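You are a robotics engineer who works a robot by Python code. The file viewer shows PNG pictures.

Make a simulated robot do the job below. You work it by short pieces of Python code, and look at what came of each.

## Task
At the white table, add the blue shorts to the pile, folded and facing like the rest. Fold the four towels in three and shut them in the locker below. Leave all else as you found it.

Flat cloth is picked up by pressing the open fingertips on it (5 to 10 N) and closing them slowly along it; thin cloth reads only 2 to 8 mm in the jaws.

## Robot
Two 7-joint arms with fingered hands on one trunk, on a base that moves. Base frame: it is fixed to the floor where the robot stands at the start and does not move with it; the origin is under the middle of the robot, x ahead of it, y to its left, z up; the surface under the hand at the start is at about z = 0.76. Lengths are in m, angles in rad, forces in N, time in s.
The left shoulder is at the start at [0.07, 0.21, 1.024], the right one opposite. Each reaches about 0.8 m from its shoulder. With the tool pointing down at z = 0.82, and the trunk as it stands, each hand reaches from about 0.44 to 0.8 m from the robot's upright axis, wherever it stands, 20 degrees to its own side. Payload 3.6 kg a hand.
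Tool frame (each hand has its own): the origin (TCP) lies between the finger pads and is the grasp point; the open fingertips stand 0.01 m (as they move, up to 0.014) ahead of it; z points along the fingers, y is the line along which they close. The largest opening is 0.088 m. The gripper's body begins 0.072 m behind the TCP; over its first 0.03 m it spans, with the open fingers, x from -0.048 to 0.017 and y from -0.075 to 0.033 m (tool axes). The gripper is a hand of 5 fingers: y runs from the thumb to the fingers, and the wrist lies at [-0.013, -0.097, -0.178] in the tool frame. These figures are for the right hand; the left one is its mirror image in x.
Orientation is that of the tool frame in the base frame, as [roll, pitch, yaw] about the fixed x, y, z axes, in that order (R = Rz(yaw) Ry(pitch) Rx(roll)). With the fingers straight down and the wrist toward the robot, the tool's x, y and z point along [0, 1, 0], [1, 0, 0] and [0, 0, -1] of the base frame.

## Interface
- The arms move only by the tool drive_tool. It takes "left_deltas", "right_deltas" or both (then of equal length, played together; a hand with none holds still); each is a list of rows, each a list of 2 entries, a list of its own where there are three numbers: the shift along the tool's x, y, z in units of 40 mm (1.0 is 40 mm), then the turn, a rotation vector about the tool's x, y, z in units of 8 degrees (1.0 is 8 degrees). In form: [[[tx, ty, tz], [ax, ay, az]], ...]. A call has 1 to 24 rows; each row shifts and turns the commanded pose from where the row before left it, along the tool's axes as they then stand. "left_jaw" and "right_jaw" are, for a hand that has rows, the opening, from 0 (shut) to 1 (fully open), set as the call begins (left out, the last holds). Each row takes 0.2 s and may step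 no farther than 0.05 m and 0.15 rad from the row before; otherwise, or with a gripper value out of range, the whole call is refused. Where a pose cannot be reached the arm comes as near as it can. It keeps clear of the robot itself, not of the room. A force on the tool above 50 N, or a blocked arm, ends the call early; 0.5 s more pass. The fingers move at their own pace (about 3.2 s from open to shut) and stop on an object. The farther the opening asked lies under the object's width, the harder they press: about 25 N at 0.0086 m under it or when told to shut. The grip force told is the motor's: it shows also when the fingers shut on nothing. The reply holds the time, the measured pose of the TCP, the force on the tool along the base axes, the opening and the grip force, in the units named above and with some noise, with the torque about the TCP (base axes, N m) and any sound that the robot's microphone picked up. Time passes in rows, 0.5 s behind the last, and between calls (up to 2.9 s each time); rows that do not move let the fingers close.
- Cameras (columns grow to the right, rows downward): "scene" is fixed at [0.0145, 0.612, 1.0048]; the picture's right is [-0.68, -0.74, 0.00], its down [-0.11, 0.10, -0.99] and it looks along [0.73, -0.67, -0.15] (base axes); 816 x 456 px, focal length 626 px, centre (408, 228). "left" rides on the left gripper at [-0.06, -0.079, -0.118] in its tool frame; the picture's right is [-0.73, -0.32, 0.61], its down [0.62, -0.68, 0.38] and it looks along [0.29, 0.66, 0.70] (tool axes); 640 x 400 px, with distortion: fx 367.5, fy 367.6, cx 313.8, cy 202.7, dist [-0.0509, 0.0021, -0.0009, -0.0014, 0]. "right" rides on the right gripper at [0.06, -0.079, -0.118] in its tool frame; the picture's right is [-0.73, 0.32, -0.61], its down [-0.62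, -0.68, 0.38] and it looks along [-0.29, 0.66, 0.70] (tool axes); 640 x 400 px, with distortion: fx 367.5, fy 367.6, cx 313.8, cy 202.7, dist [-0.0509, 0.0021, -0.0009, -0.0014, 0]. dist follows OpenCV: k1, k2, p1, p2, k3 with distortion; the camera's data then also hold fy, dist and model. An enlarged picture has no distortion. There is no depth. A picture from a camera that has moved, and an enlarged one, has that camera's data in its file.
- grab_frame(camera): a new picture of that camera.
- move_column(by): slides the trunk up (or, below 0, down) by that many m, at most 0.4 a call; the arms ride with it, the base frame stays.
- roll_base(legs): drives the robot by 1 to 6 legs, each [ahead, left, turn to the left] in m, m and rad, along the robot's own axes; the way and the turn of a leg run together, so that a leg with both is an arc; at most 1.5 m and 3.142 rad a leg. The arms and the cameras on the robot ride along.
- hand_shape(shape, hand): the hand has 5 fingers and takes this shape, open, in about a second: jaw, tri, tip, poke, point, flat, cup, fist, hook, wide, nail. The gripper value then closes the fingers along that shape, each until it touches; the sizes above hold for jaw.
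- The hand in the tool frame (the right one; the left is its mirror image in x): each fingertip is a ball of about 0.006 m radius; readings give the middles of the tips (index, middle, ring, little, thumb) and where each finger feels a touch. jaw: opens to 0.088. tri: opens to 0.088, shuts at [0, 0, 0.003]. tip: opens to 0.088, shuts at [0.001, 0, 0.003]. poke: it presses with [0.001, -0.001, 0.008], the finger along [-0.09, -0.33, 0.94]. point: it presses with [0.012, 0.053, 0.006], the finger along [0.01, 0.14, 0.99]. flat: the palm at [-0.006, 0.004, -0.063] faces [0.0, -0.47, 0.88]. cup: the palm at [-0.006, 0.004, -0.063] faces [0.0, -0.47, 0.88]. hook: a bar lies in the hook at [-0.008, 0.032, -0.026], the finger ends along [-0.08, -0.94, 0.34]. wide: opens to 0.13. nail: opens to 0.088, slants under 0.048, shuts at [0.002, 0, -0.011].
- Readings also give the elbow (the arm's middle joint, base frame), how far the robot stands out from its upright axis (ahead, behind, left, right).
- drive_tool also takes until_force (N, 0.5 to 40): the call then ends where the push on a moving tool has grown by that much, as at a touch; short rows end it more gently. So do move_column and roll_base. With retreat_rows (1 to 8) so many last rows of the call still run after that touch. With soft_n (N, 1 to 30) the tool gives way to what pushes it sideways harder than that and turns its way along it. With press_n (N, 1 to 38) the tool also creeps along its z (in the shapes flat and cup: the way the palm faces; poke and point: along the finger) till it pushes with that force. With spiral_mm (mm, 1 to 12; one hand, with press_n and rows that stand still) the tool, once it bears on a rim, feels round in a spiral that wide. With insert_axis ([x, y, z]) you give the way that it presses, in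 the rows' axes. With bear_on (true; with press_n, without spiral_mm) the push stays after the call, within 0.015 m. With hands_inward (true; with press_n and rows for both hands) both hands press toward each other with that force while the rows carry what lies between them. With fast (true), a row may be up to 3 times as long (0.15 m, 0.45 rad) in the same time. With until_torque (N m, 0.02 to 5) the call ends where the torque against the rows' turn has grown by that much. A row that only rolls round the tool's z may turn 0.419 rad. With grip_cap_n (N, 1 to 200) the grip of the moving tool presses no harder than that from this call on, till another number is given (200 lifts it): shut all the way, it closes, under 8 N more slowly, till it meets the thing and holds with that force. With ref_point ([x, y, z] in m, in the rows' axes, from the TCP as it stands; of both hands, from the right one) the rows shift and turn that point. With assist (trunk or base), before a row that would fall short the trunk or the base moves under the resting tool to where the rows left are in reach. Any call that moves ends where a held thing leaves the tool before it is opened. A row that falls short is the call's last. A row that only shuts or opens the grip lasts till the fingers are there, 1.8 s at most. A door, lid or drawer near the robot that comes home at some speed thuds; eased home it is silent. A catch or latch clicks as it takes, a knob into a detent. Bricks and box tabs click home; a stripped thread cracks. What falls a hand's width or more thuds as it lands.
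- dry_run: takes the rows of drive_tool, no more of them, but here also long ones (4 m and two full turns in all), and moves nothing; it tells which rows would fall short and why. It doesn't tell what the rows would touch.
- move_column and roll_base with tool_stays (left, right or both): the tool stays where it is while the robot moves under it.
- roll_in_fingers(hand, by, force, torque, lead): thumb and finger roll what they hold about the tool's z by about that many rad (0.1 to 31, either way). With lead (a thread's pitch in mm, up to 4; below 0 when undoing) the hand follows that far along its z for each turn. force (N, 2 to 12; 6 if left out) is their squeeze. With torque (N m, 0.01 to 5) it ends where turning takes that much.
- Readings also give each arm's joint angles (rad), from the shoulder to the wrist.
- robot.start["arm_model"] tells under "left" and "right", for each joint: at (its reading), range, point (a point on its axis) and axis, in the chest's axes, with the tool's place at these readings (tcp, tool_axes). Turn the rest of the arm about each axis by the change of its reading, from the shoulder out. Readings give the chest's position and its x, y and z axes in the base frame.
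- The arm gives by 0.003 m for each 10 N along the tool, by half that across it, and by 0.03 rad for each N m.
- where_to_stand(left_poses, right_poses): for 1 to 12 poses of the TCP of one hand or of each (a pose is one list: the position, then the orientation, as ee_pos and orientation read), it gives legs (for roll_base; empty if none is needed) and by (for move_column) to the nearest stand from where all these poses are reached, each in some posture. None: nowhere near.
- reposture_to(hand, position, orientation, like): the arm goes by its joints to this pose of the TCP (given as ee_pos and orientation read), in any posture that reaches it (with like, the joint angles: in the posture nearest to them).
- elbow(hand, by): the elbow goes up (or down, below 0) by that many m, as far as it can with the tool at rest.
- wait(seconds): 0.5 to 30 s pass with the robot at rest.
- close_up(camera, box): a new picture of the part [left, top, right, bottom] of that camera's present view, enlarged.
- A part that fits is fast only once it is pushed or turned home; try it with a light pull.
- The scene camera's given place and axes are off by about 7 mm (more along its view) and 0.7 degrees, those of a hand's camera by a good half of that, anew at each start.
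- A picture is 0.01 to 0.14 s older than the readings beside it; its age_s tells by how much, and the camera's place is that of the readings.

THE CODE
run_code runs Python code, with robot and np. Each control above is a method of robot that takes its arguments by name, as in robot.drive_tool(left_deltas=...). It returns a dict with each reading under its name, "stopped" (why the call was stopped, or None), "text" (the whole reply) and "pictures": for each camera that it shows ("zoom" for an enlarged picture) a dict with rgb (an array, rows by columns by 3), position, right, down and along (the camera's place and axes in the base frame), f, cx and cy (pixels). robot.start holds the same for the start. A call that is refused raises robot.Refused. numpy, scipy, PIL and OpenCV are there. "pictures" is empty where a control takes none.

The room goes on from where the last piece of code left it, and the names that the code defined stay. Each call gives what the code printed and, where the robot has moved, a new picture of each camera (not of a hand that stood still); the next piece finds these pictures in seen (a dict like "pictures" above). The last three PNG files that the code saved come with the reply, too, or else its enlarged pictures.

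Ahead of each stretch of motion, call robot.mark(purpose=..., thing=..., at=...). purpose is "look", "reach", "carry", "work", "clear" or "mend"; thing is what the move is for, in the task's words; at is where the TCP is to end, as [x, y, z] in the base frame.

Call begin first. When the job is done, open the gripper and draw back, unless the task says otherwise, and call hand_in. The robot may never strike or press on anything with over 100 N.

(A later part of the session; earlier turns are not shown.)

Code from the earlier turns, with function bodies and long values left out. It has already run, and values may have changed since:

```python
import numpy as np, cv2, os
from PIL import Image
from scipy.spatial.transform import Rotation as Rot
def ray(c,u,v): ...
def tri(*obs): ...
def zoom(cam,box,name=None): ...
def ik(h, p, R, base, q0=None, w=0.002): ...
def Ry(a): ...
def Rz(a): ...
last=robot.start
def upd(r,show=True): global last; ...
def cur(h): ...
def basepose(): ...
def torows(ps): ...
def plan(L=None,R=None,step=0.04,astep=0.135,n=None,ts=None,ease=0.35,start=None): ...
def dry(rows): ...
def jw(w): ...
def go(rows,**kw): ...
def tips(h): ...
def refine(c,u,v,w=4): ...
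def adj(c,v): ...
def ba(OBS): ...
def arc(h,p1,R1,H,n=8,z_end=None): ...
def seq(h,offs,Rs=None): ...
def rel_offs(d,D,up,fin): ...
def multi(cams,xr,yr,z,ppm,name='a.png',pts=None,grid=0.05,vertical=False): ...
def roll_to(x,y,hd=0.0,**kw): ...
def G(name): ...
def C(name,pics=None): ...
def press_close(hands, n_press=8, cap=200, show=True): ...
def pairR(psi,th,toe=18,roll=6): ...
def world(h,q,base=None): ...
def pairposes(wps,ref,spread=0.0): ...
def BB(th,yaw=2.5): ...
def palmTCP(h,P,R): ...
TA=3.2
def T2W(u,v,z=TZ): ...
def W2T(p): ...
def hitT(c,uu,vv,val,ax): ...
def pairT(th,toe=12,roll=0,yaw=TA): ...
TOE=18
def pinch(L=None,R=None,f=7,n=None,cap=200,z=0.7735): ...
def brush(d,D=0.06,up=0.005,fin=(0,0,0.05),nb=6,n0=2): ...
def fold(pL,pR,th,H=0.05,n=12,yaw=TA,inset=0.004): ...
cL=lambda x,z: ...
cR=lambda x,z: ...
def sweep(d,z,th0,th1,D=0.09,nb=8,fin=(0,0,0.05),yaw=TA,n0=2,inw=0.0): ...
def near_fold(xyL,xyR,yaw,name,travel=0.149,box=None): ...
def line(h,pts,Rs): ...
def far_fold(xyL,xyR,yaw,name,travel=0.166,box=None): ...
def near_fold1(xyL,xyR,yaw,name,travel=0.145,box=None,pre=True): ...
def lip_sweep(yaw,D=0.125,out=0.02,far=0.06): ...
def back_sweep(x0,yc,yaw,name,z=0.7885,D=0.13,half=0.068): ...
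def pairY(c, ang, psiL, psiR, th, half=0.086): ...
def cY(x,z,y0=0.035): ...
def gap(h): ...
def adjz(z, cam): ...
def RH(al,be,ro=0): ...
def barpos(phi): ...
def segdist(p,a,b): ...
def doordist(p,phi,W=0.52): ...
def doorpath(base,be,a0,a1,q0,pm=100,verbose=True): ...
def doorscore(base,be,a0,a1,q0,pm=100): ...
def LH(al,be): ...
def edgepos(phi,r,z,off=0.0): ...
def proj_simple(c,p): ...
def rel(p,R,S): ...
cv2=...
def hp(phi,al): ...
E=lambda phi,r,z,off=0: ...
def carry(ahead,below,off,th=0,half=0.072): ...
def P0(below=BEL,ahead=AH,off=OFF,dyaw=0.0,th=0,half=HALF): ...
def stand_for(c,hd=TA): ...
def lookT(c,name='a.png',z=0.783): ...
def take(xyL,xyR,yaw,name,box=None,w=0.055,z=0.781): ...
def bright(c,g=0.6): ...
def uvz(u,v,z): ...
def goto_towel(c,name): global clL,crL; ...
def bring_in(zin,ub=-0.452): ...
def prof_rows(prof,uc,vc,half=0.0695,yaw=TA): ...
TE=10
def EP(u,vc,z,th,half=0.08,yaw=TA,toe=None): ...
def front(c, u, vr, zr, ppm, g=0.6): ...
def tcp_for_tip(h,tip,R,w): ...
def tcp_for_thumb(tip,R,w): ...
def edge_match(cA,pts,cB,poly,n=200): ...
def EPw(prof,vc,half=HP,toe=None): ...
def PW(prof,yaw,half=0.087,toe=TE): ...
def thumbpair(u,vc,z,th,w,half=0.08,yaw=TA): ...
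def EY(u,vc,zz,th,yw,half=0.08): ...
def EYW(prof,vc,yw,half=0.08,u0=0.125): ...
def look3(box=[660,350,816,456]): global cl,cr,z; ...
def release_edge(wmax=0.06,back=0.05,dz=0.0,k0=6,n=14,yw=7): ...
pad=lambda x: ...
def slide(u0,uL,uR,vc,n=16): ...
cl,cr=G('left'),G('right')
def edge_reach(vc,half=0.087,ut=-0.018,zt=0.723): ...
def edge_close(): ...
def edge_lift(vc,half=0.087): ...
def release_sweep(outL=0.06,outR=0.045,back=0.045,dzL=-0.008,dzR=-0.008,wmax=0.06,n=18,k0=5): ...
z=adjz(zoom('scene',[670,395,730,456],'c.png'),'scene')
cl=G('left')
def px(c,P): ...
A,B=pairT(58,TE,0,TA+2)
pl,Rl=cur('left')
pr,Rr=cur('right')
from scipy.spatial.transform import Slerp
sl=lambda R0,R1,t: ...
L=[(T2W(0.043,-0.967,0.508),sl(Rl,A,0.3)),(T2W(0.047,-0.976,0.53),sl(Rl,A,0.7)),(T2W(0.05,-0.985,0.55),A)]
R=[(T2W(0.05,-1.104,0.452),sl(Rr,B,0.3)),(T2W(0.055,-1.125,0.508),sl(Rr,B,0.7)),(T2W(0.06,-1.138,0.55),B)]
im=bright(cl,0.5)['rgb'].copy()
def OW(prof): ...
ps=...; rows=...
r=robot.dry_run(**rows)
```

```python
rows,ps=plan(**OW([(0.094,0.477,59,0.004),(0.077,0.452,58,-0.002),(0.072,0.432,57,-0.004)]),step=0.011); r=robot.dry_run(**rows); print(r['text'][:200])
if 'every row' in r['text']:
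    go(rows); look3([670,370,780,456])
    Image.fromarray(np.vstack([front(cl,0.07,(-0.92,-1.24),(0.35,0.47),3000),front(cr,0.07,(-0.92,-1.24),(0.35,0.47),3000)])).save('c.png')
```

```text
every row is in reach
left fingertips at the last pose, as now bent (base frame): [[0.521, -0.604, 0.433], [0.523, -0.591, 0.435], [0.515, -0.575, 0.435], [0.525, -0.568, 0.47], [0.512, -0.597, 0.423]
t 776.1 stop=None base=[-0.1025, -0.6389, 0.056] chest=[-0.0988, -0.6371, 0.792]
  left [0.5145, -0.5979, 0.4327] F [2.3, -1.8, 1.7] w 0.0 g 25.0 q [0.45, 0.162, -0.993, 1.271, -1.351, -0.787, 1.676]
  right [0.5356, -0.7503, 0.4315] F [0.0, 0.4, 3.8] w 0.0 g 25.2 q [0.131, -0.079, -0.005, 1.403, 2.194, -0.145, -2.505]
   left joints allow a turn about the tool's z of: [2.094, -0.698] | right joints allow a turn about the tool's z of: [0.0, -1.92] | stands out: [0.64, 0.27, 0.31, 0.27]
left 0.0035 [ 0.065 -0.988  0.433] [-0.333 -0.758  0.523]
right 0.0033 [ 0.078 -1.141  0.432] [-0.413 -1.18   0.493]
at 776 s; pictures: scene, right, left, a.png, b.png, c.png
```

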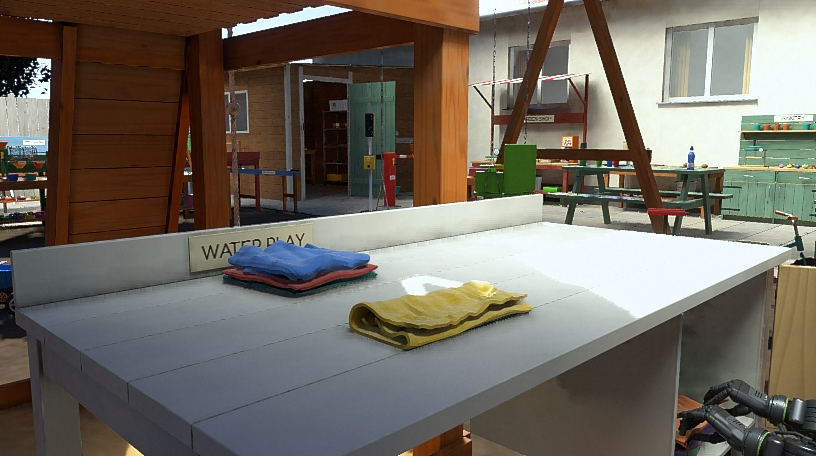

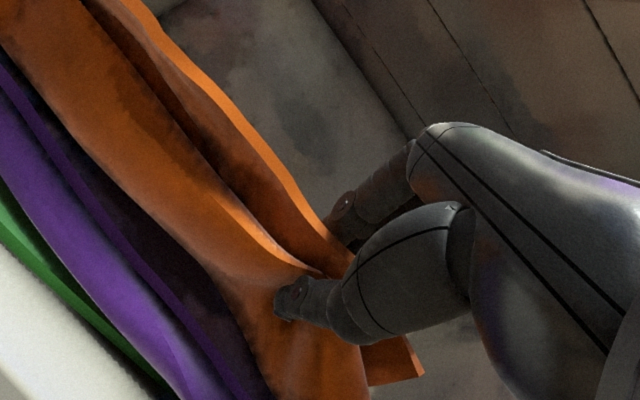

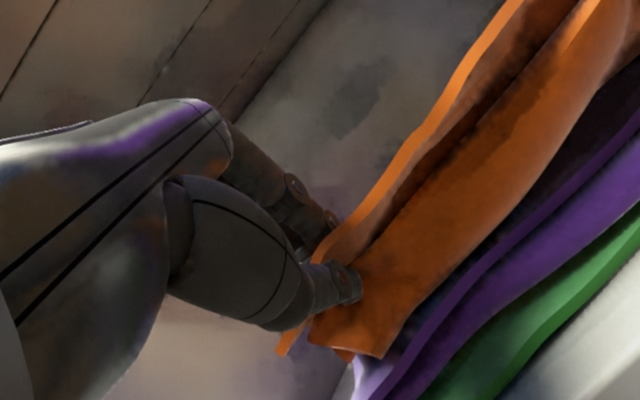

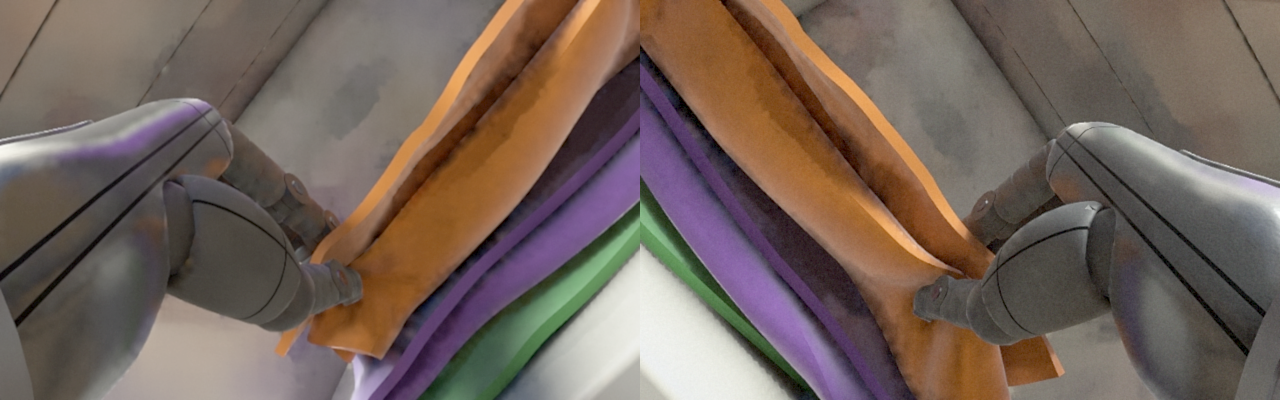

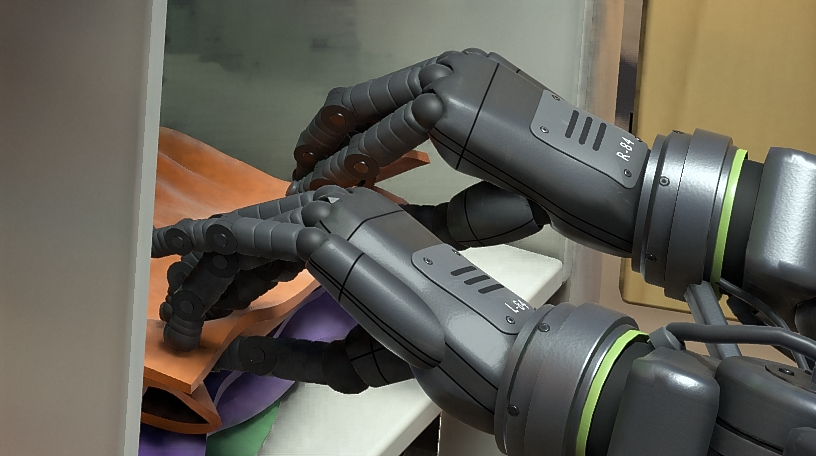

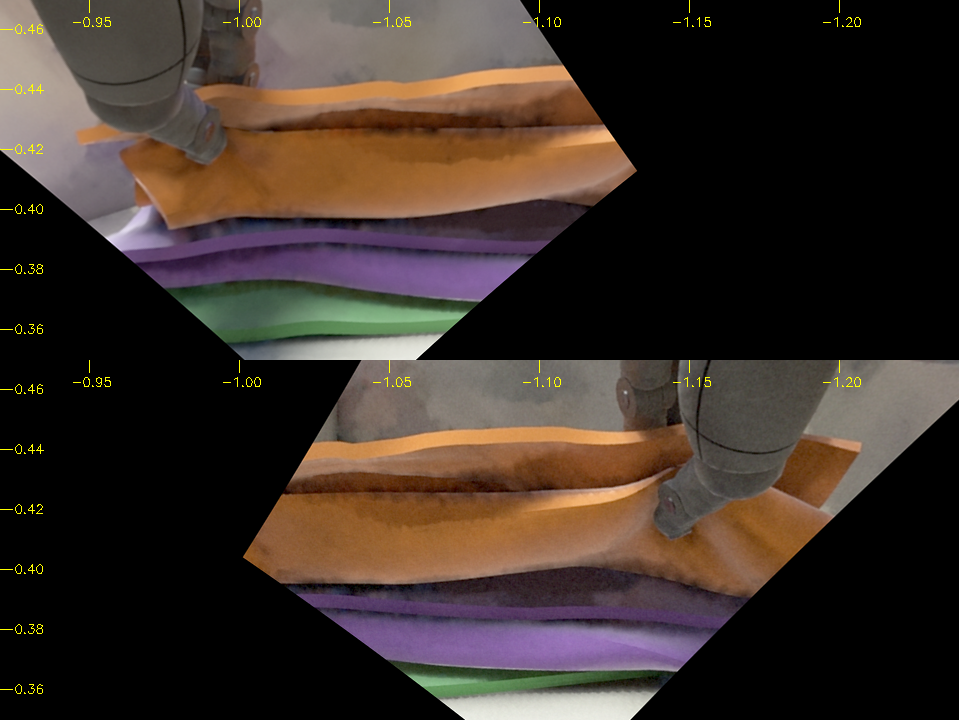

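```python
rows,pe=release_sweep(outL=0.015,outR=0.045,back=0.05,dzL=-0.004,dzR=-0.010,n=15)
r=robot.dry_run(**rows); print(r['text'][:100])
if 'every row' in r['text']:
    robot.mark(purpose='clear',thing='orange towel',at=[float(x) for x in pe])
    r=go(rows,left_jaw=jw(0.06),right_jaw=jw(0.06)); look3([670,370,780,456])
    Image.fromarray(np.vstack([front(cl,0.06,(-0.92,-1.24),(0.35,0.47),3000),front(cr,0.06,(-0.92,-1.24),(0.35,0.47),3000)])).save('c.png')
```

```text
every row is in reach
left fingertips at the last pose, as now bent (base frame): [[0.484, -0.591, 0
t 779.5 stop=None base=[-0.1025, -0.6389, 0.056] chest=[-0.099, -0.6372, 0.7917]
  left [0.4777, -0.5842, 0.45] F [2.3, -1.4, 1.2] w 0.0622 g 0.0 q [0.347, 0.257, -0.965, 1.511, -1.281, -0.813, 1.531]
  right [0.5028, -0.7953, 0.4406] F [0.6, 0.1, 3.7] w 0.0601 g 0.0 q [0.012, 0.105, -0.073, 1.583, 2.307, -0.068, -2.436]
   left joints allow a turn about the tool's z of: [2.269, -0.873] | right joints allow a turn about the tool's z of: [0.175, -1.92] | stands out: [0.62, 0.27, 0.34, 0.29]
left 0.061 [ 0.029 -0.972  0.45 ] [-0.362 -0.728  0.513]
right 0.061 [ 0.043 -1.185  0.441] [-0.449 -1.233  0.487]
at 780 s; pictures: scene, right, left, a.png, b.png, c.png
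```

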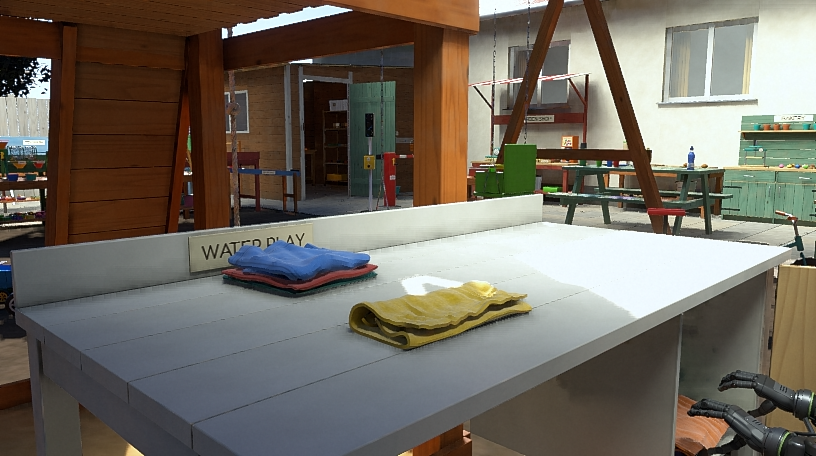

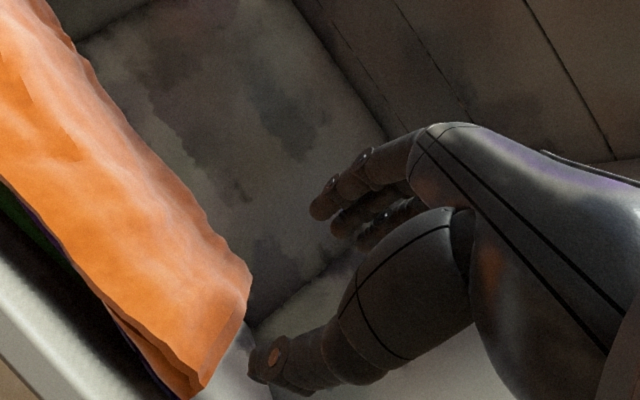

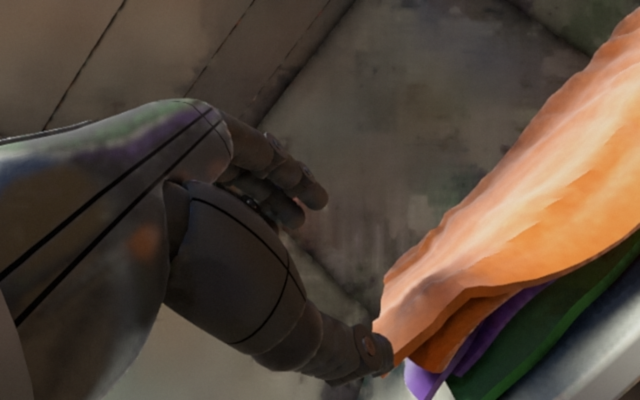

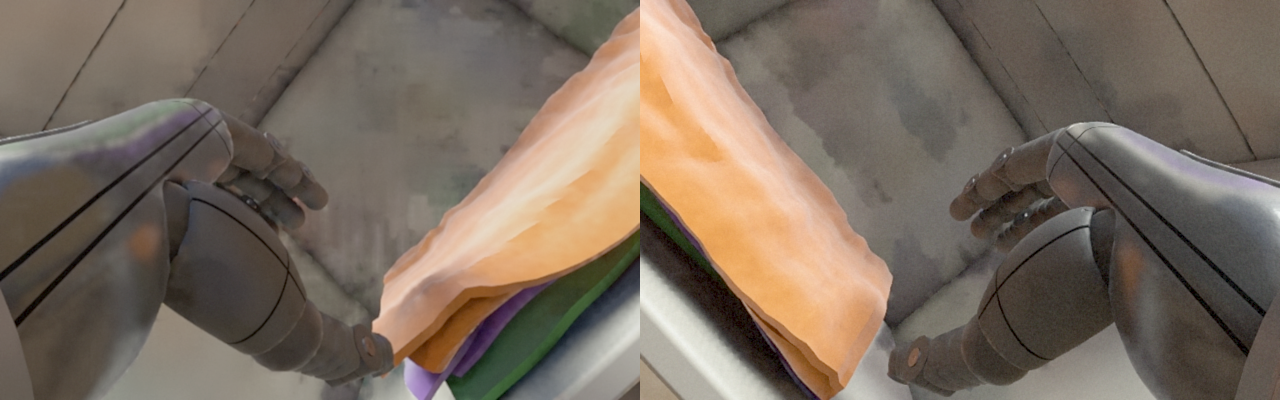

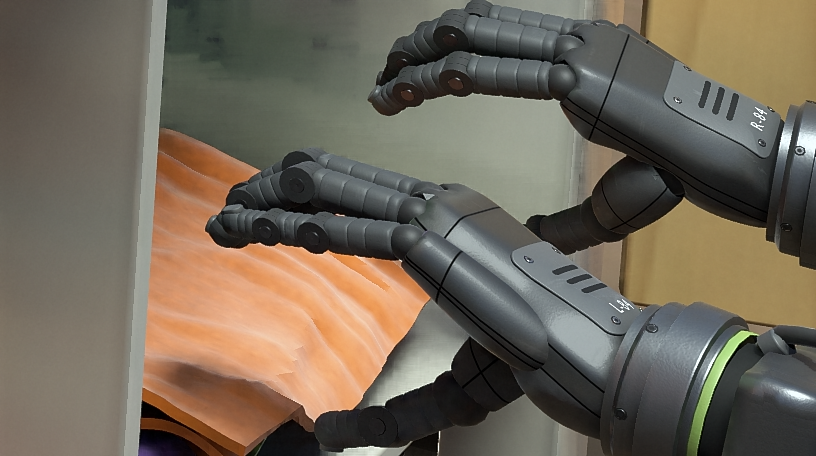

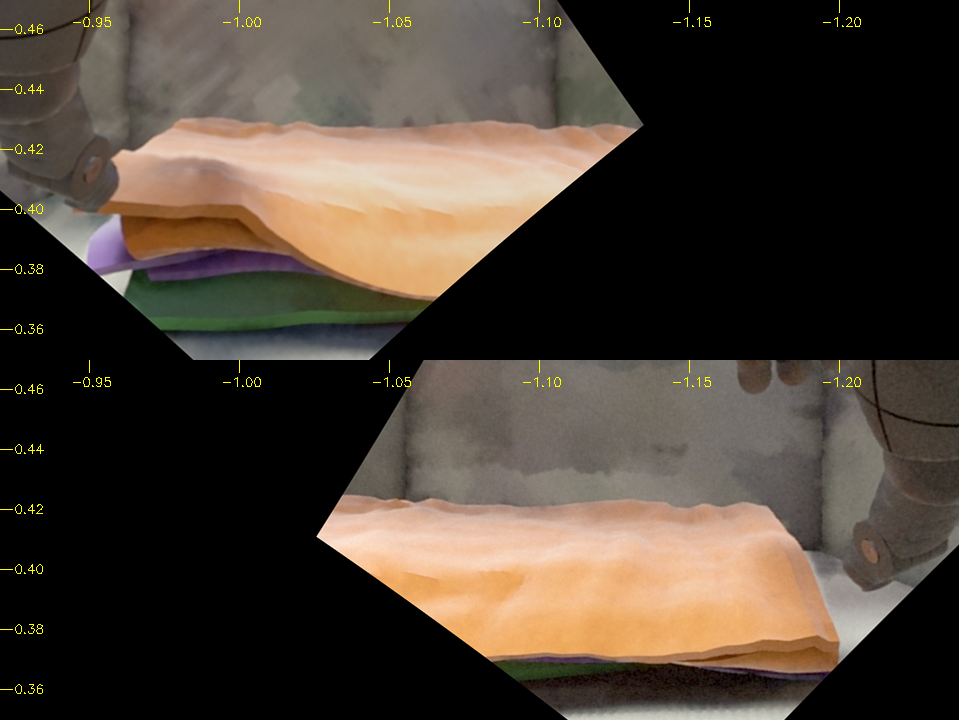

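```python
cl_prev,cr_prev=cl,cr
w1=EP(0.03,-1.075,0.48,47,half=0.10); w2=EP(0.045,-1.072,0.50,32,half=0.085,toe=12)
rows,ps=plan(L=[w1[0],w2[0]],R=[w1[1],w2[1]],step=0.02,astep=0.07); r=robot.dry_run(**rows); print(r['text'][:100])
if 'every row' in r['text']:
    go(rows); look3([670,380,770,456])
    pts=[T2W(u,v,0.40) for u in (0.033,0.10,0.15,0.20) for v in (-0.95,-1.0,-1.05,-1.10,-1.15,-1.2)]
    multi([bright(cl,0.7),bright(cr,0.7)],(0.44,0.70),(-0.85,-0.52),0.40,1900,'c.png',pts=pts)
```

```text
right hand would fall short: row 7 (row 7: joint 5 at its end (1 is at the shoulder); short by 0.004
at 780 s; pictures: scene
```

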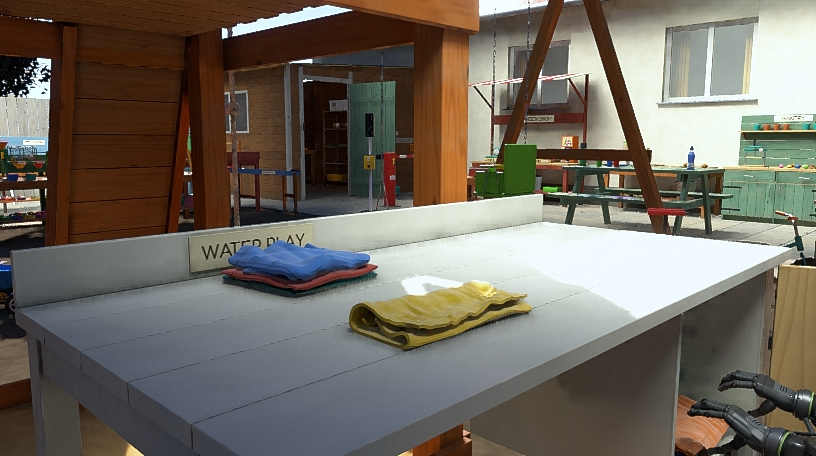

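```python
q0=np.array(last['right_joint angles'])
for tgt in [EP(0.03,-1.072,0.50,40,half=0.095,toe=12)[1],EP(0.0,-1.072,0.50,45,half=0.10,toe=10)[1]]:
    q1,ep,er,pts=ik('right',*tgt,basepose(),[0.2,0.2,-0.3,1.8,-0.3,-0.5,0.45]); print(q1.round(2),ep,er,'elbow',W2T(pts[3]).round(3))
    for t in np.linspace(0,1,9):
        p,R,pts=world('right',q0+(q1-q0)*t); print(round(t,2),W2T(p).round(3),'z',(Rz(-TA)@R[:,2]).round(2),'y',(Rz(-TA)@R[:,1]).round(2),'el',W2T(pts[3]).round(2))
print(r['text'])
```

```text
[ 0.13  0.4  -0.34  1.92 -0.11 -0.64  0.4 ] 6.239437949380125e-06 0.0035313779019012057 elbow [-0.416 -1.314  0.512]
0.0 [ 0.042 -1.184  0.444] z [ 0.84 -0.03 -0.54] y [0.53 0.26 0.81] el [-0.45 -1.23  0.49]
0.12 [ 0.042 -1.161  0.47 ] z [ 0.86  0.08 -0.5 ] y [0.45 0.3  0.84] el [-0.44 -1.24  0.49]
0.25 [ 0.037 -1.137  0.484] z [ 0.85  0.18 -0.5 ] y [0.42 0.36 0.83] el [-0.44 -1.25  0.49]
0.38 [ 0.03  -1.119  0.488] z [ 0.8   0.25 -0.55] y [0.43 0.41 0.8 ] el [-0.44 -1.26  0.49]
0.5 [ 0.024 -1.109  0.485] z [ 0.73  0.27 -0.63] y [0.48 0.45 0.75] el [-0.43 -1.27  0.5 ]
0.62 [ 0.02  -1.111  0.479] z [ 0.67  0.24 -0.7 ] y [0.56 0.46 0.69] el [-0.43 -1.28  0.5 ]
0.75 [ 0.02  -1.123  0.477] z [ 0.63  0.17 -0.76] y [0.65 0.43 0.63] el [-0.42 -1.29  0.5 ]
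0.88 [ 0.024 -1.143  0.483] z [ 0.62  0.08 -0.78] y [0.72 0.34 0.6 ] el [-0.42 -1.3   0.51]
1.0 [ 0.03  -1.167  0.5  ] z [ 0.64 -0.   -0.77] y [0.75 0.21 0.63] el [-0.42 -1.31  0.51]
[-0.02  0.35 -0.27  2.   -0.25 -0.53  0.45] 6.839109755219219e-06 0.0011681720642829861 elbow [-0.46  -1.302  0.501]
0.0 [ 0.042 -1.184  0.444] z [ 0.84 -0.03 -0.54] y [0.53 0.26 0.81] el [-0.45 -1.23  0.49]
0.12 [ 0.038 -1.165  0.464] z [ 0.86  0.06 -0.51] y [0.47 0.3  0.83] el [-0.45 -1.24  0.49]
0.25 [ 0.029 -1.146  0.476] z [ 0.85  0.14 -0.51] y [0.45 0.34 0.83] el [-0.45 -1.25  0.49]
0.38 [ 0.02  -1.132  0.479] z [ 0.81  0.19 -0.56] y [0.46 0.38 0.8 ] el [-0.45 -1.26  0.49]
0.5 [ 0.011 -1.124  0.476] z [ 0.76  0.21 -0.62] y [0.5  0.41 0.76] el [-0.45 -1.27  0.49]
0.62 [ 0.004 -1.126  0.473] z [ 0.71  0.19 -0.68] y [0.57 0.41 0.71] el [-0.46 -1.28  0.49]
0.75 [ 0.    -1.136  0.473] z [ 0.68  0.13 -0.72] y [0.64 0.37 0.67] el [-0.46 -1.29  0.5 ]
0.88 [-0.    -1.153  0.481] z [ 0.68  0.07 -0.73] y [0.69 0.29 0.66] el [-0.46 -1.29  0.5 ]
1.0 [ 0.    -1.172  0.5  ] z [ 0.71 -0.   -0.71] y [0.7  0.17 0.7 ] el [-0.46 -1.3   0.5 ]
right hand would fall short: row 7 (row 7: joint 5 at its end (1 is at the shoulder); short by 0.004 m and 0.035 rad; another posture of the arm reaches the last pose; with assist the robot looks for a place from which the rows are in reach)
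left fingertips at the last pose, as now bent (base frame): [[0.526, -0.609, 0.515], [0.527, -0.595, 0.517], [0.527, -0.582, 0.521], [0.525, -0.569, 0.533], [0.465, -0.592, 0.478]]
right fingertips at the last pose, as now bent (base frame): [[0.533, -0.754, 0.516], [0.537, -0.768, 0.517], [0.538, -0.781, 0.521], [0.536, -0.794, 0.533], [0.475, -0.778, 0.478]]
at 780 s; pictures: none, as the robot has not moved
```

```python
tgt=EP(0.035,-1.072,0.505,36,half=0.095,toe=12)
q1,ep,er,pts=ik('right',*tgt[1],basepose(),[0.1,0.25,-0.2,1.9,-0.1,-0.7,0.3]); print(q1.round(2),W2T(pts[3]).round(3))
robot.mark(purpose='clear',thing='orange towel',at=[float(x) for x in tgt[1][0]])
try:
    upd(robot.reposture_to(hand='right',position=[float(x) for x in tgt[1][0]],orientation=[float(x) for x in Rot.from_matrix(tgt[1][1]).as_euler('xyz')],like=[float(x) for x in q1]))
    rows,ps=plan(L=[w1[0],tgt[0]],step=0.02,astep=0.07); go(rows)
    look3([670,380,770,456])
    pts=[T2W(u,v,0.40) for u in (0.033,0.10,0.15,0.20) for v in (-0.95,-1.0,-1.05,-1.10,-1.15,-1.2)]
    multi([bright(cl,0.7),bright(cr,0.7)],(0.44,0.70),(-0.85,-0.52),0.40,1900,'c.png',pts=pts)
except robot.Refused as e: print(e)
```

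```text
[ 0.16  0.33 -0.28  1.92  0.02 -0.74  0.23] [-0.406 -1.296  0.508]
t 782.2 stop=None base=[-0.1025, -0.6389, 0.056] chest=[-0.0989, -0.6373, 0.7921]
  left [0.4778, -0.5845, 0.4501] F [2.5, -1.4, 1.2] w 0.0622 g 0.1 q [0.347, 0.255, -0.965, 1.51, -1.285, -0.813, 1.532]
  right [0.4943, -0.778, 0.5051] F [0.4, 0.5, 2.7] w 0.0601 g 0.1 q [0.161, 0.328, -0.272, 1.927, 0.026, -0.749, 0.22]
   stands out: [0.63, 0.27, 0.34, 0.37]
t 784.0 stop=None base=[-0.1025, -0.6389, 0.056] chest=[-0.0988, -0.6373, 0.792]
  left [0.4839, -0.5885, 0.505] F [1.7, -0.6, 0.8] w 0.0622 g 0.0 q [0.497, 0.284, -0.888, 1.782, -0.407, -1.014, 0.866]
  right [0.4942, -0.778, 0.5048] F [0.4, 0.5, 2.7] w 0.0601 g 0.1 q [0.159, 0.328, -0.271, 1.927, 0.026, -0.749, 0.218]
   left joints allow a turn about the tool's z of: [4.538, -0.873] | stands out: [0.63, 0.27, 0.34, 0.37]
left 0.061 [ 0.035 -0.977  0.505] [-0.321 -0.718  0.537]
right 0.061 [ 0.035 -1.167  0.505] [-0.407 -1.294  0.507]
at 784 s; pictures: scene, right, left, a.png, b.png, c.png
```

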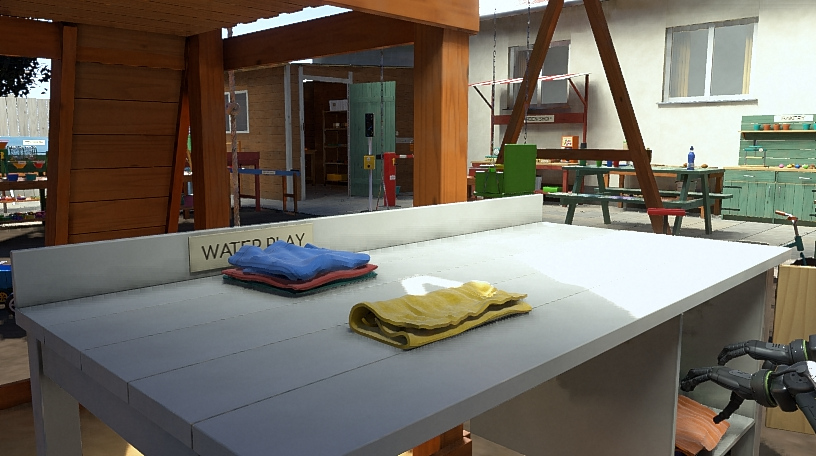

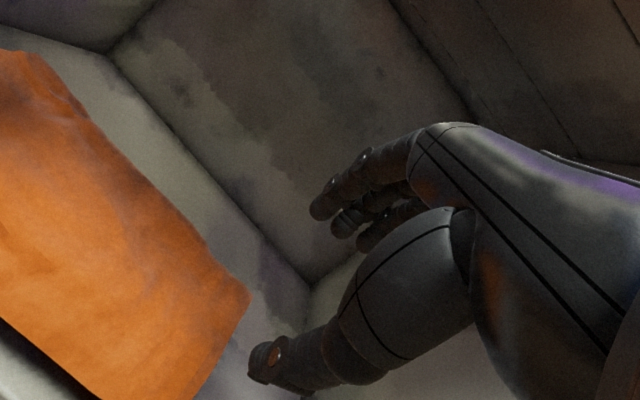

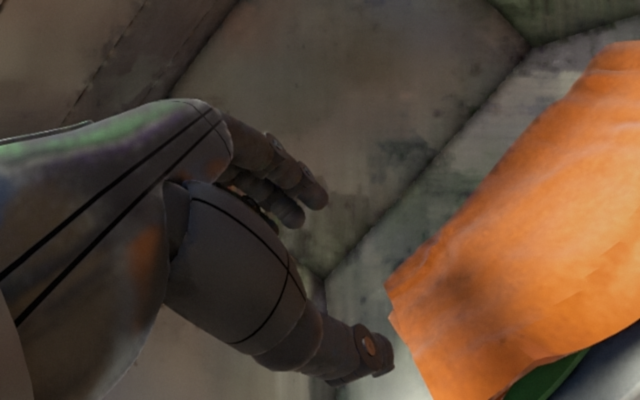

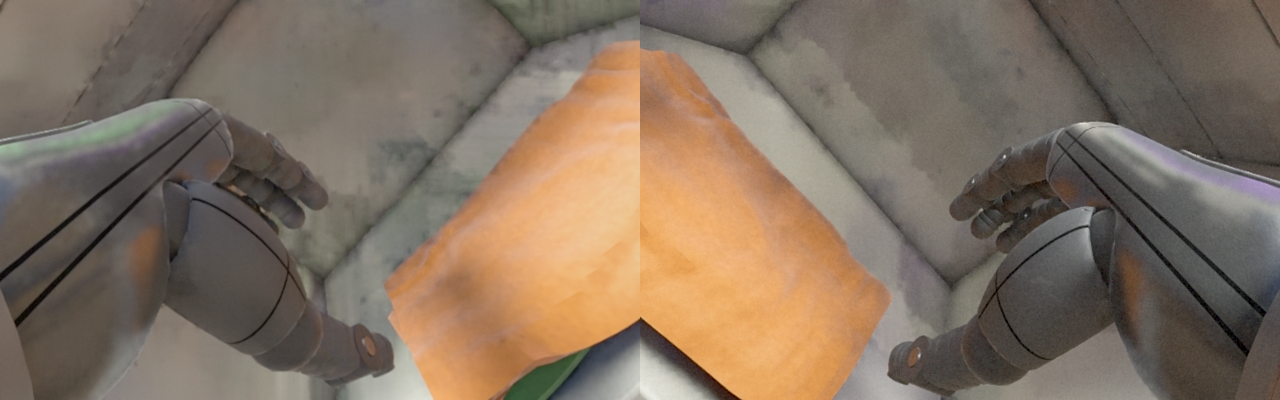

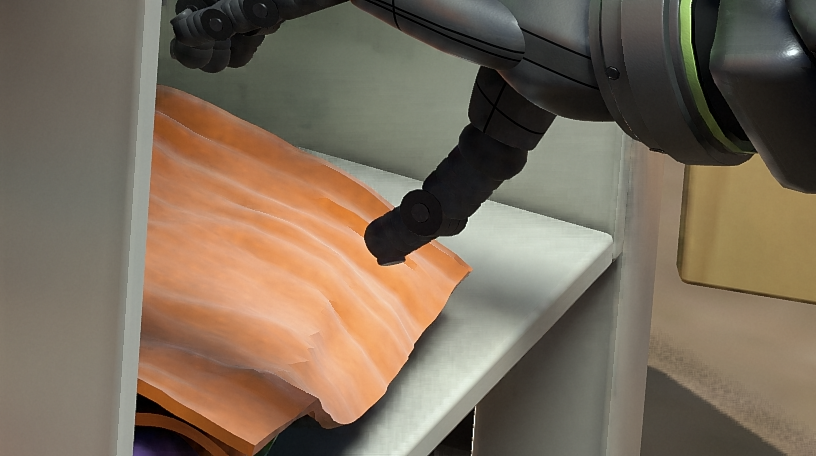

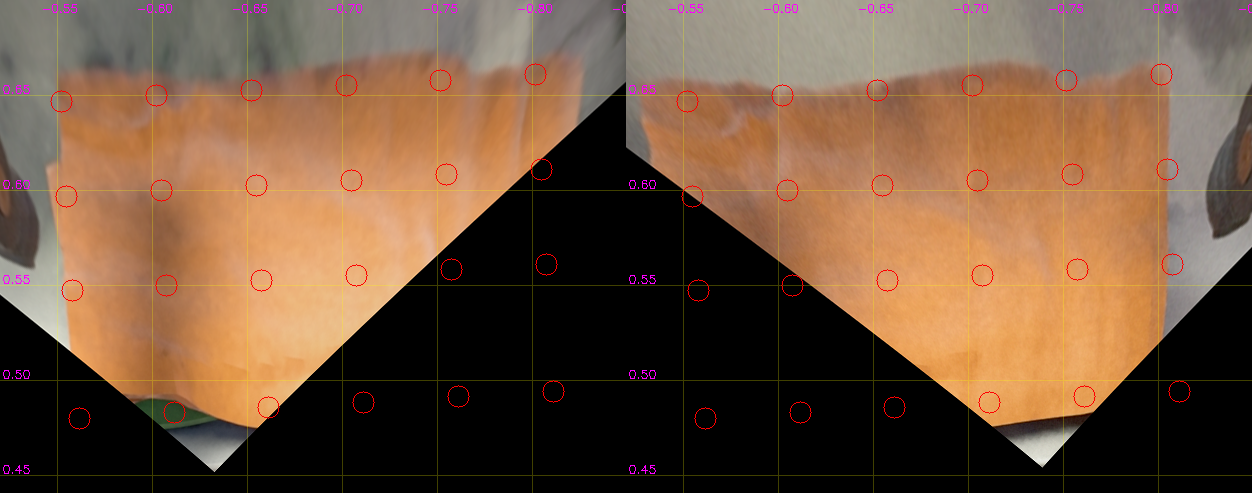

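```python
for n,a,b in [('far left',(386,284),(37,55)),('far right',(607,44),(248,297))]:
    p,e=tri((cl,*a),(cr,*b)); print(n,W2T(p).round(3),np.round(e,4))
# flap edge: silhouette rays from the low and the high view
def uz(c,a,b): 
    o=W2T(c['position']); d=Rz(-TA)@ray(c,a,b); return o,d
def cross(c1,p1,c2,p2):
    (o1,d1),(o2,d2)=uz(c1,*p1),uz(c2,*p2); t=np.linalg.solve(np.array([[d1[0],-d2[0]],[d1[2],-d2[2]]]),(o2-o1)[[0,2]]); return (o1+d1*t[0]).round(3),(o2+d2*t[1]).round(3)
print(cross(cr_prev,(35,225),cr,(40,350)),cross(cr_prev,(100,297),cr,(95,393)),cross(cl_prev,(625,238),cl,(625,329)),cross(cl_prev,(500,283),cl,(560,358)))
print('far sil',cross(cr_prev,(130,125),cr,(150,183)),cross(cl_prev,(500,160),cl,(480,185)))
```

```text
far left [ 0.149 -0.964  0.428] [0.001 0.001]
far right [ 0.155 -1.189  0.422] [0.003 0.003]
(array([ 0.044, -1.109,  0.374]), array([ 0.044, -1.12 ,  0.374])) (array([ 0.049, -1.143,  0.374]), array([ 0.049, -1.154,  0.374])) (array([ 0.042, -1.054,  0.378]), array([ 0.042, -1.04 ,  0.378])) (array([ 0.035, -1.013,  0.4  ]), array([ 0.035, -1.011,  0.4  ]))
far sil (array([ 0.166, -1.061,  0.418]), array([ 0.166, -1.075,  0.418])) (array([ 0.165, -1.073,  0.42 ]), array([ 0.165, -1.064,  0.42 ]))
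at 784 s; pictures: none, as the robot has not moved
```

```python
b=last['robot x, y, heading']; B=W2T([b[0],b[1],0])
w2=EP(-0.025,B[1],0.515,38,half=0.085,toe=11)
rows,ps=plan(L=[w2[0]],R=[w2[1]],step=0.03); r=robot.dry_run(**rows); print(r['text'][:60])
robot.mark(purpose='reach',thing='yellow towel',at=[0.593,0.008,0.785])
if 'every row' in r['text']:
    go(rows)
    cl,cr=G('left'),G('right')
    Image.fromarray(np.hstack([bright(cl,0.6)['rgb'],bright(cr,0.6)['rgb']])).save('a.png')
    upd(robot.roll_base(legs=[[-0.07,0.03,0.0],[0.0,float(-0.388-B[1]-0.03),0.0]]))
    print(W2T(cur('left')[0]).round(3),[W2T(t).round(3) for t in tips('left')[:2]])
    if max(W2T(t)[0] for h in ('left','right') for t in tips(h))<-0.04 and last['stopped'] is None:
        upd(robot.move_column(by=0.345))
    z=adjz(zoom('scene',[330,255,560,365],'b.png'),'scene')
```

```text
every row is in reach
left fingertips at the last pose, as n
t 785.8 stop=None base=[-0.1025, -0.6389, 0.056] chest=[-0.0992, -0.6369, 0.7921]
  left [0.42, -0.5244, 0.5151] F [1.9, -1.0, 1.2] w 0.0622 g 0.2 q [0.323, 0.536, -0.84, 2.103, -0.428, -1.037, 0.92]
  right [0.4292, -0.6942, 0.5155] F [0.4, -0.4, 2.6] w 0.0601 g 0.1 q [0.056, 0.213, -0.478, 2.107, -0.368, -0.874, 0.435]
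   left joints allow a turn about the tool's z of: [4.712, -1.047] | right joints allow a turn about the tool's z of: [0.349, -4.712] | stands out: [0.57, 0.27, 0.42, 0.33]
t 789.9 stop=None base=[-0.202, -0.0314, 0.065] chest=[-0.2036, -0.0297, 0.7921]
  left [0.3149, 0.0846, 0.5148] F [1.4, -0.7, 1.1] w 0.0622 g 0.1 q [0.321, 0.536, -0.84, 2.103, -0.431, -1.035, 0.922]
  right [0.3251, -0.085, 0.5155] F [0.3, 0.3, 2.3] w 0.0601 g 0.1 q [0.056, 0.213, -0.478, 2.107, -0.368, -0.874, 0.435]
   stands out: [0.57, 0.27, 0.42, 0.33]
[-0.096 -0.296  0.515] [array([-0.066, -0.307,  0.533]), array([-0.065, -0.293,  0.536])]
t 794.5 stop=None base=[-0.202, -0.0313, 0.065] chest=[-0.2029, -0.0291, 1.1372]
  left [0.3154, 0.0848, 0.8592] F [1.6, -0.4, 0.7] w 0.0622 g 0.1 q [0.319, 0.534, -0.838, 2.103, -0.433, -1.033, 0.922]
  right [0.3259, -0.0846, 0.8596] F [-0.1, -0.2, 2.6] w 0.0601 g 0.1 q [0.054, 0.213, -0.478, 2.105, -0.368, -0.871, 0.435]
   stands out: [0.57, 0.27, 0.42, 0.33]
at 794 s; pictures: scene, right, left, a.png, b.png
```

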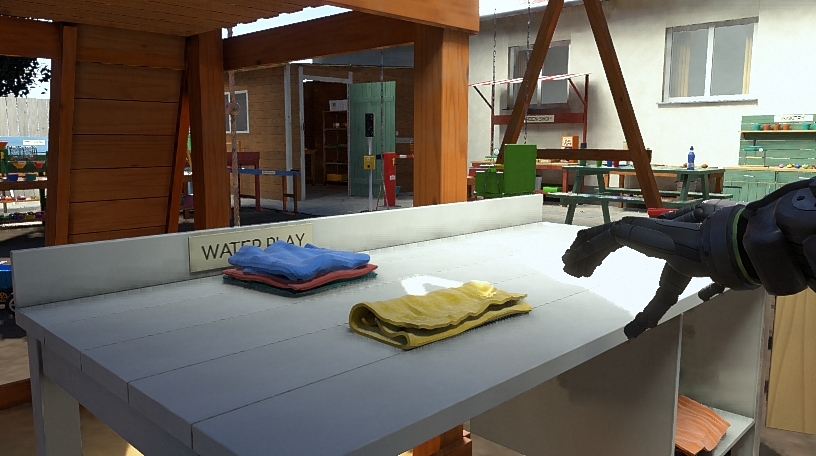

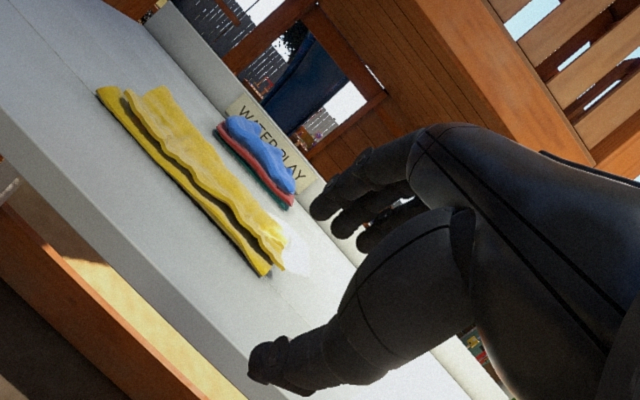

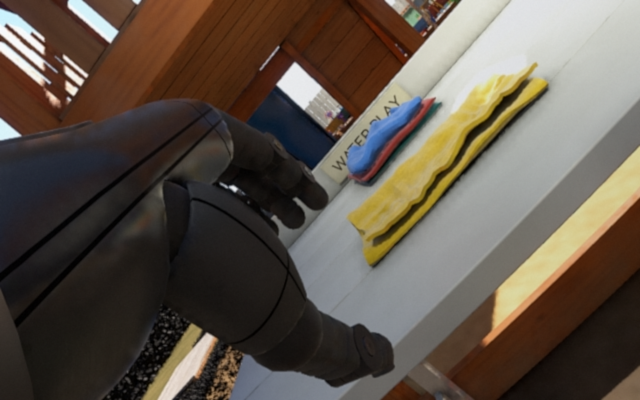

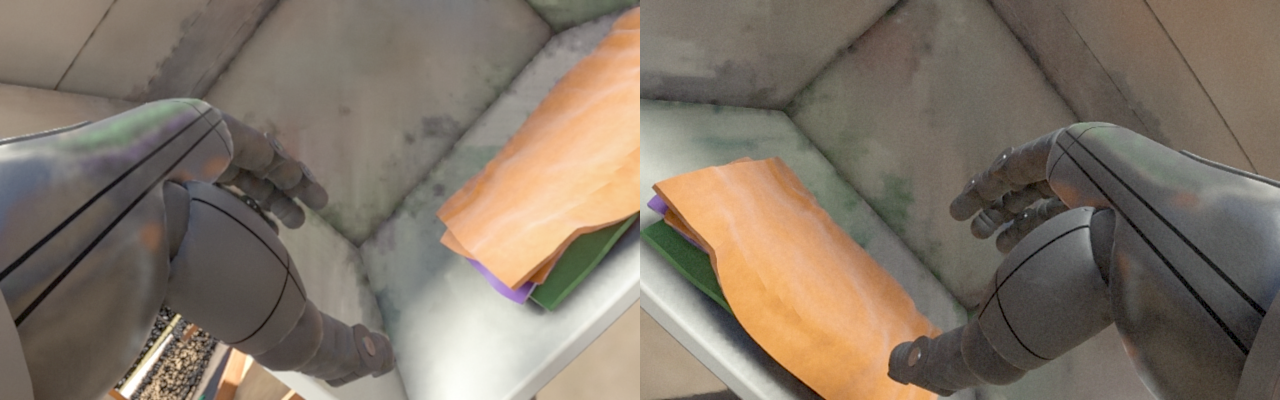

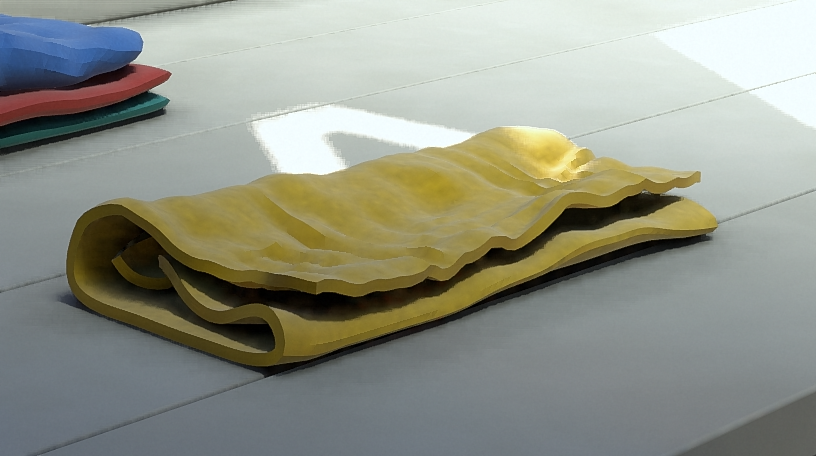

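```python
cl,cr=G('left'),G('right')
for n,a,b in [('fold L',(369,263),(97,93)),('fold R',(547,84),(263,276)),('flap L',(364,237),(124,92)),('flap R',(536,64),(283,268)),('far L',(349,216),(165,87))]:
    p,e=tri((cl,*a),(cr,*b)); print(n,W2T(p).round(3),np.round(e,4))
for n,(a,b) in dict(far=(67,265),near=(284,345),flap=(232,277),inner=(160,258),top=(120,200)).items(): print(n,hitT(z,a,b,-0.268,1).round(3))
for n,(a,b) in dict(near=(717,224),flap=(700,176)).items(): print(n,hitT(z,a,b,-0.505,1).round(3))
Image.fromarray(np.vstack([front(cl,0.125,(-0.24,-0.54),(0.74,0.82),3000),front(cr,0.125,(-0.24,-0.54),(0.74,0.82),3000)])).save('a.png')
```

```text
fold L [ 0.126 -0.265  0.768] [0.002 0.002]
fold R [ 0.124 -0.506  0.763] [0. 0.]
flap L [ 0.123 -0.283  0.79 ] [0.003 0.003]
flap R [ 0.131 -0.515  0.782] [0. 0.]
far L [ 0.207 -0.278  0.801] [0. 0.]
far [ 0.245 -0.268  0.773]
near [ 0.136 -0.268  0.768]
flap [ 0.16  -0.268  0.786]
inner [ 0.196 -0.268  0.786]
top [ 0.216 -0.268  0.802]
near [ 0.124 -0.505  0.764]
flap [ 0.133 -0.505  0.782]
at 794 s; pictures: a.png
```

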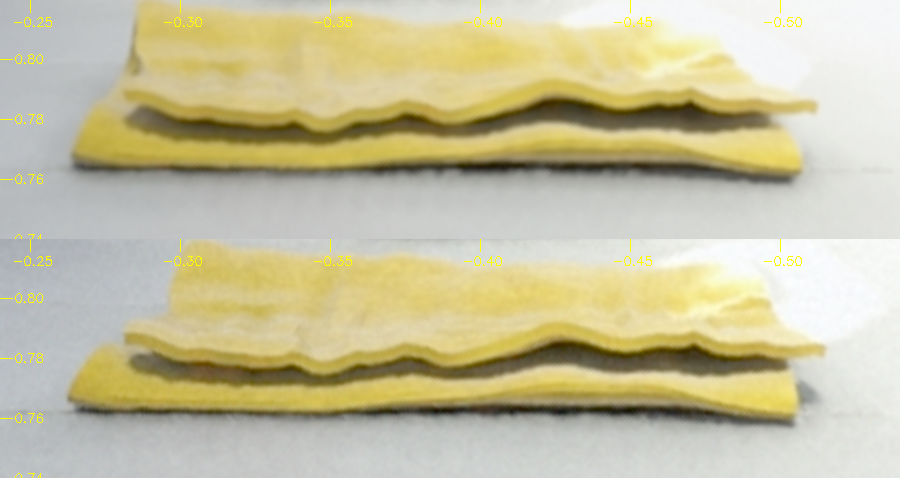

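```python
b=last['robot x, y, heading']; B=W2T([b[0],b[1],0]); print(B.round(3))
upd(robot.roll_base(legs=[[float(-0.512-B[0]),float(-0.389-B[1]),-0.008]]),False)
VY=-0.390
w=[EP(0.10,VY,0.858,20,half=0.078,toe=14),EP(0.172,VY,0.83,5,half=0.073,toe=TOE),EP(0.181,VY,0.802,0,half=0.073,toe=TOE)]
rows,ps=plan(L=[a[0] for a in w],R=[a[1] for a in w],n=14); r=robot.dry_run(**rows); print(r['text'][:60])
if 'every row' in r['text']:
    go(rows,left_jaw=0,right_jaw=0)
    z=adjz(zoom('scene',[330,255,560,365],'b.png'),'scene')
```

```text
[-0.618 -0.382  0.   ]
every row is in reach
left fingertips at the last pose, as n
t 800.2 stop=None base=[-0.0998, -0.0339, 0.044] chest=[-0.0958, -0.0305, 1.1371]
  left [0.593, 0.0781, 0.8011] F [-0.1, 0.1, 0.8] w 0.0 g 2.8 q [0.998, 0.15, -0.829, 0.881, 0.611, -0.984, 0.213]
  right [0.6013, -0.0676, 0.8015] F [0.8, -0.4, 0.5] w 0.0 g 3.0 q [0.944, 0.084, -0.635, 0.873, 0.482, -1.025, 0.108]
   left joints allow a turn about the tool's z of: [0.524, -1.047] | right joints allow a turn about the tool's z of: [1.047, -0.524] | stands out: [0.75, 0.27, 0.31, 0.29]
at 801 s; pictures: scene, right, left, b.png
```

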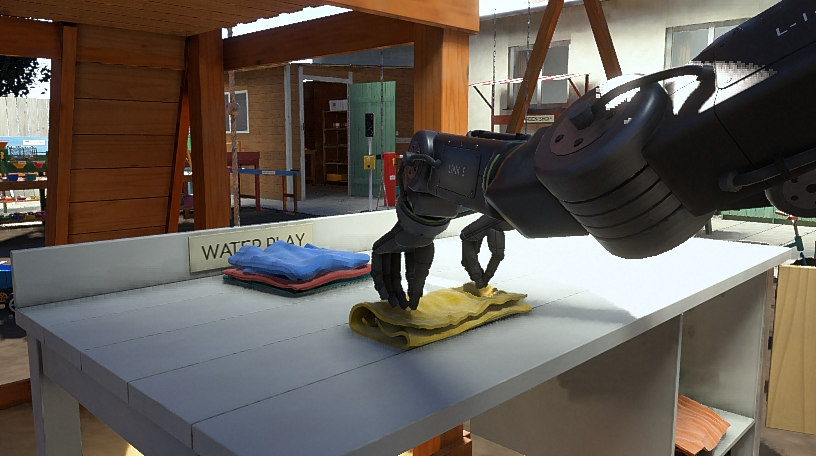

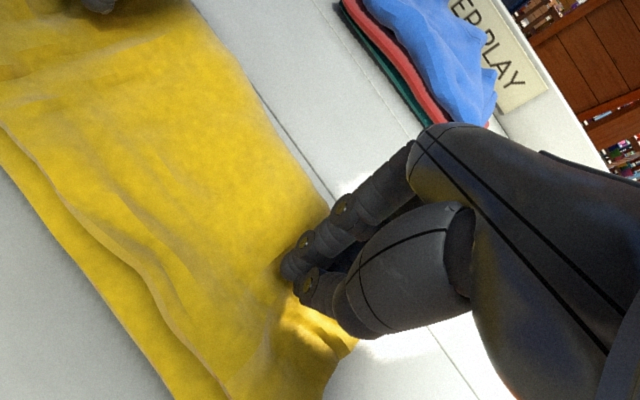

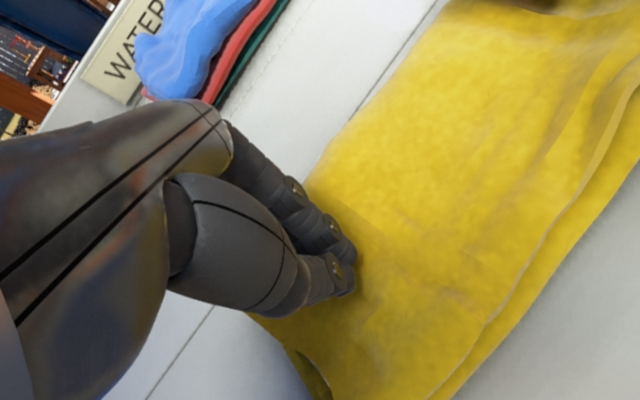

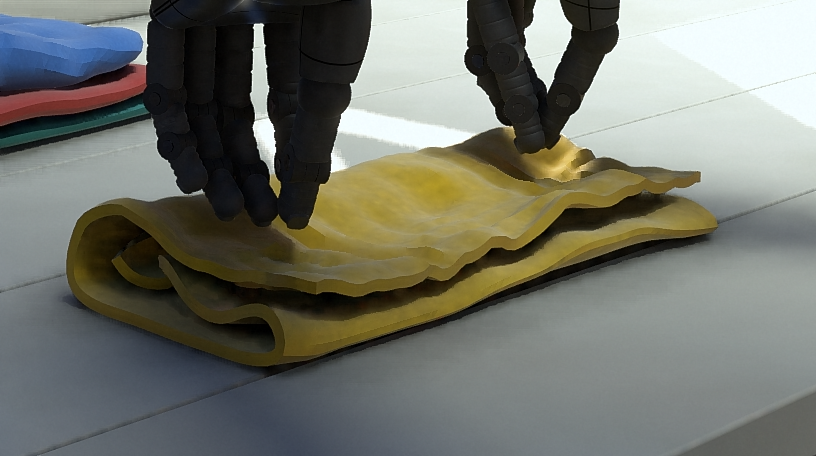

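```python
robot.mark(purpose='carry',thing='yellow towel',at=[float(x) for x in T2W(0.021,VY,0.78)])
slide(0.181,0.021,0.021,VY,n=15)
cl,cr=G('left'),G('right')
multi([cl,cr],(0.35,0.55),(-0.17,0.17),0.772,1700,'a.png',pts=[T2W(0,v,0.772) for v in np.arange(-0.55,-0.2,0.02)])
z=adjz(zoom('scene',[430,280,680,420],'b.png'),'scene')
```

```text
t 802.8 stop=None base=[-0.0998, -0.0339, 0.044] chest=[-0.0958, -0.0305, 1.1371]
  left [0.5921, 0.0781, 0.7837] F [-0.1, 0.0, 0.6] w 0.0 g 25.2 q [0.983, 0.134, -0.831, 0.838, 0.606, -0.939, 0.199]
  right [0.6001, -0.0672, 0.7838] F [0.2, -0.3, 0.6] w 0.0 g 24.6 q [0.93, 0.072, -0.637, 0.829, 0.476, -0.976, 0.098]
   left joints allow a turn about the tool's z of: [0.524, -0.873] | right joints allow a turn about the tool's z of: [0.873, -0.524] | stands out: [0.75, 0.27, 0.31, 0.29]
t 807.0 stop=None base=[-0.0998, -0.0339, 0.044] chest=[-0.0977, -0.0306, 1.1371]
  left [0.4321, 0.0698, 0.7785] F [1.9, 0.0, 3.6] w 0.0 g 24.7 q [0.583, 0.442, -0.84, 1.754, 0.386, -1.257, 0.567]
  right [0.4406, -0.0766, 0.7783] F [2.5, 0.0, 4.0] w 0.0 g 25.3 q [0.471, 0.323, -0.654, 1.747, 0.311, -1.309, 0.391]
   left joints allow a turn about the tool's z of: [1.92, -0.349] | right joints allow a turn about the tool's z of: [0.175, -1.92] | stands out: [0.59, 0.27, 0.4, 0.36]
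at 808 s; pictures: scene, right, left, a.png, b.png
```

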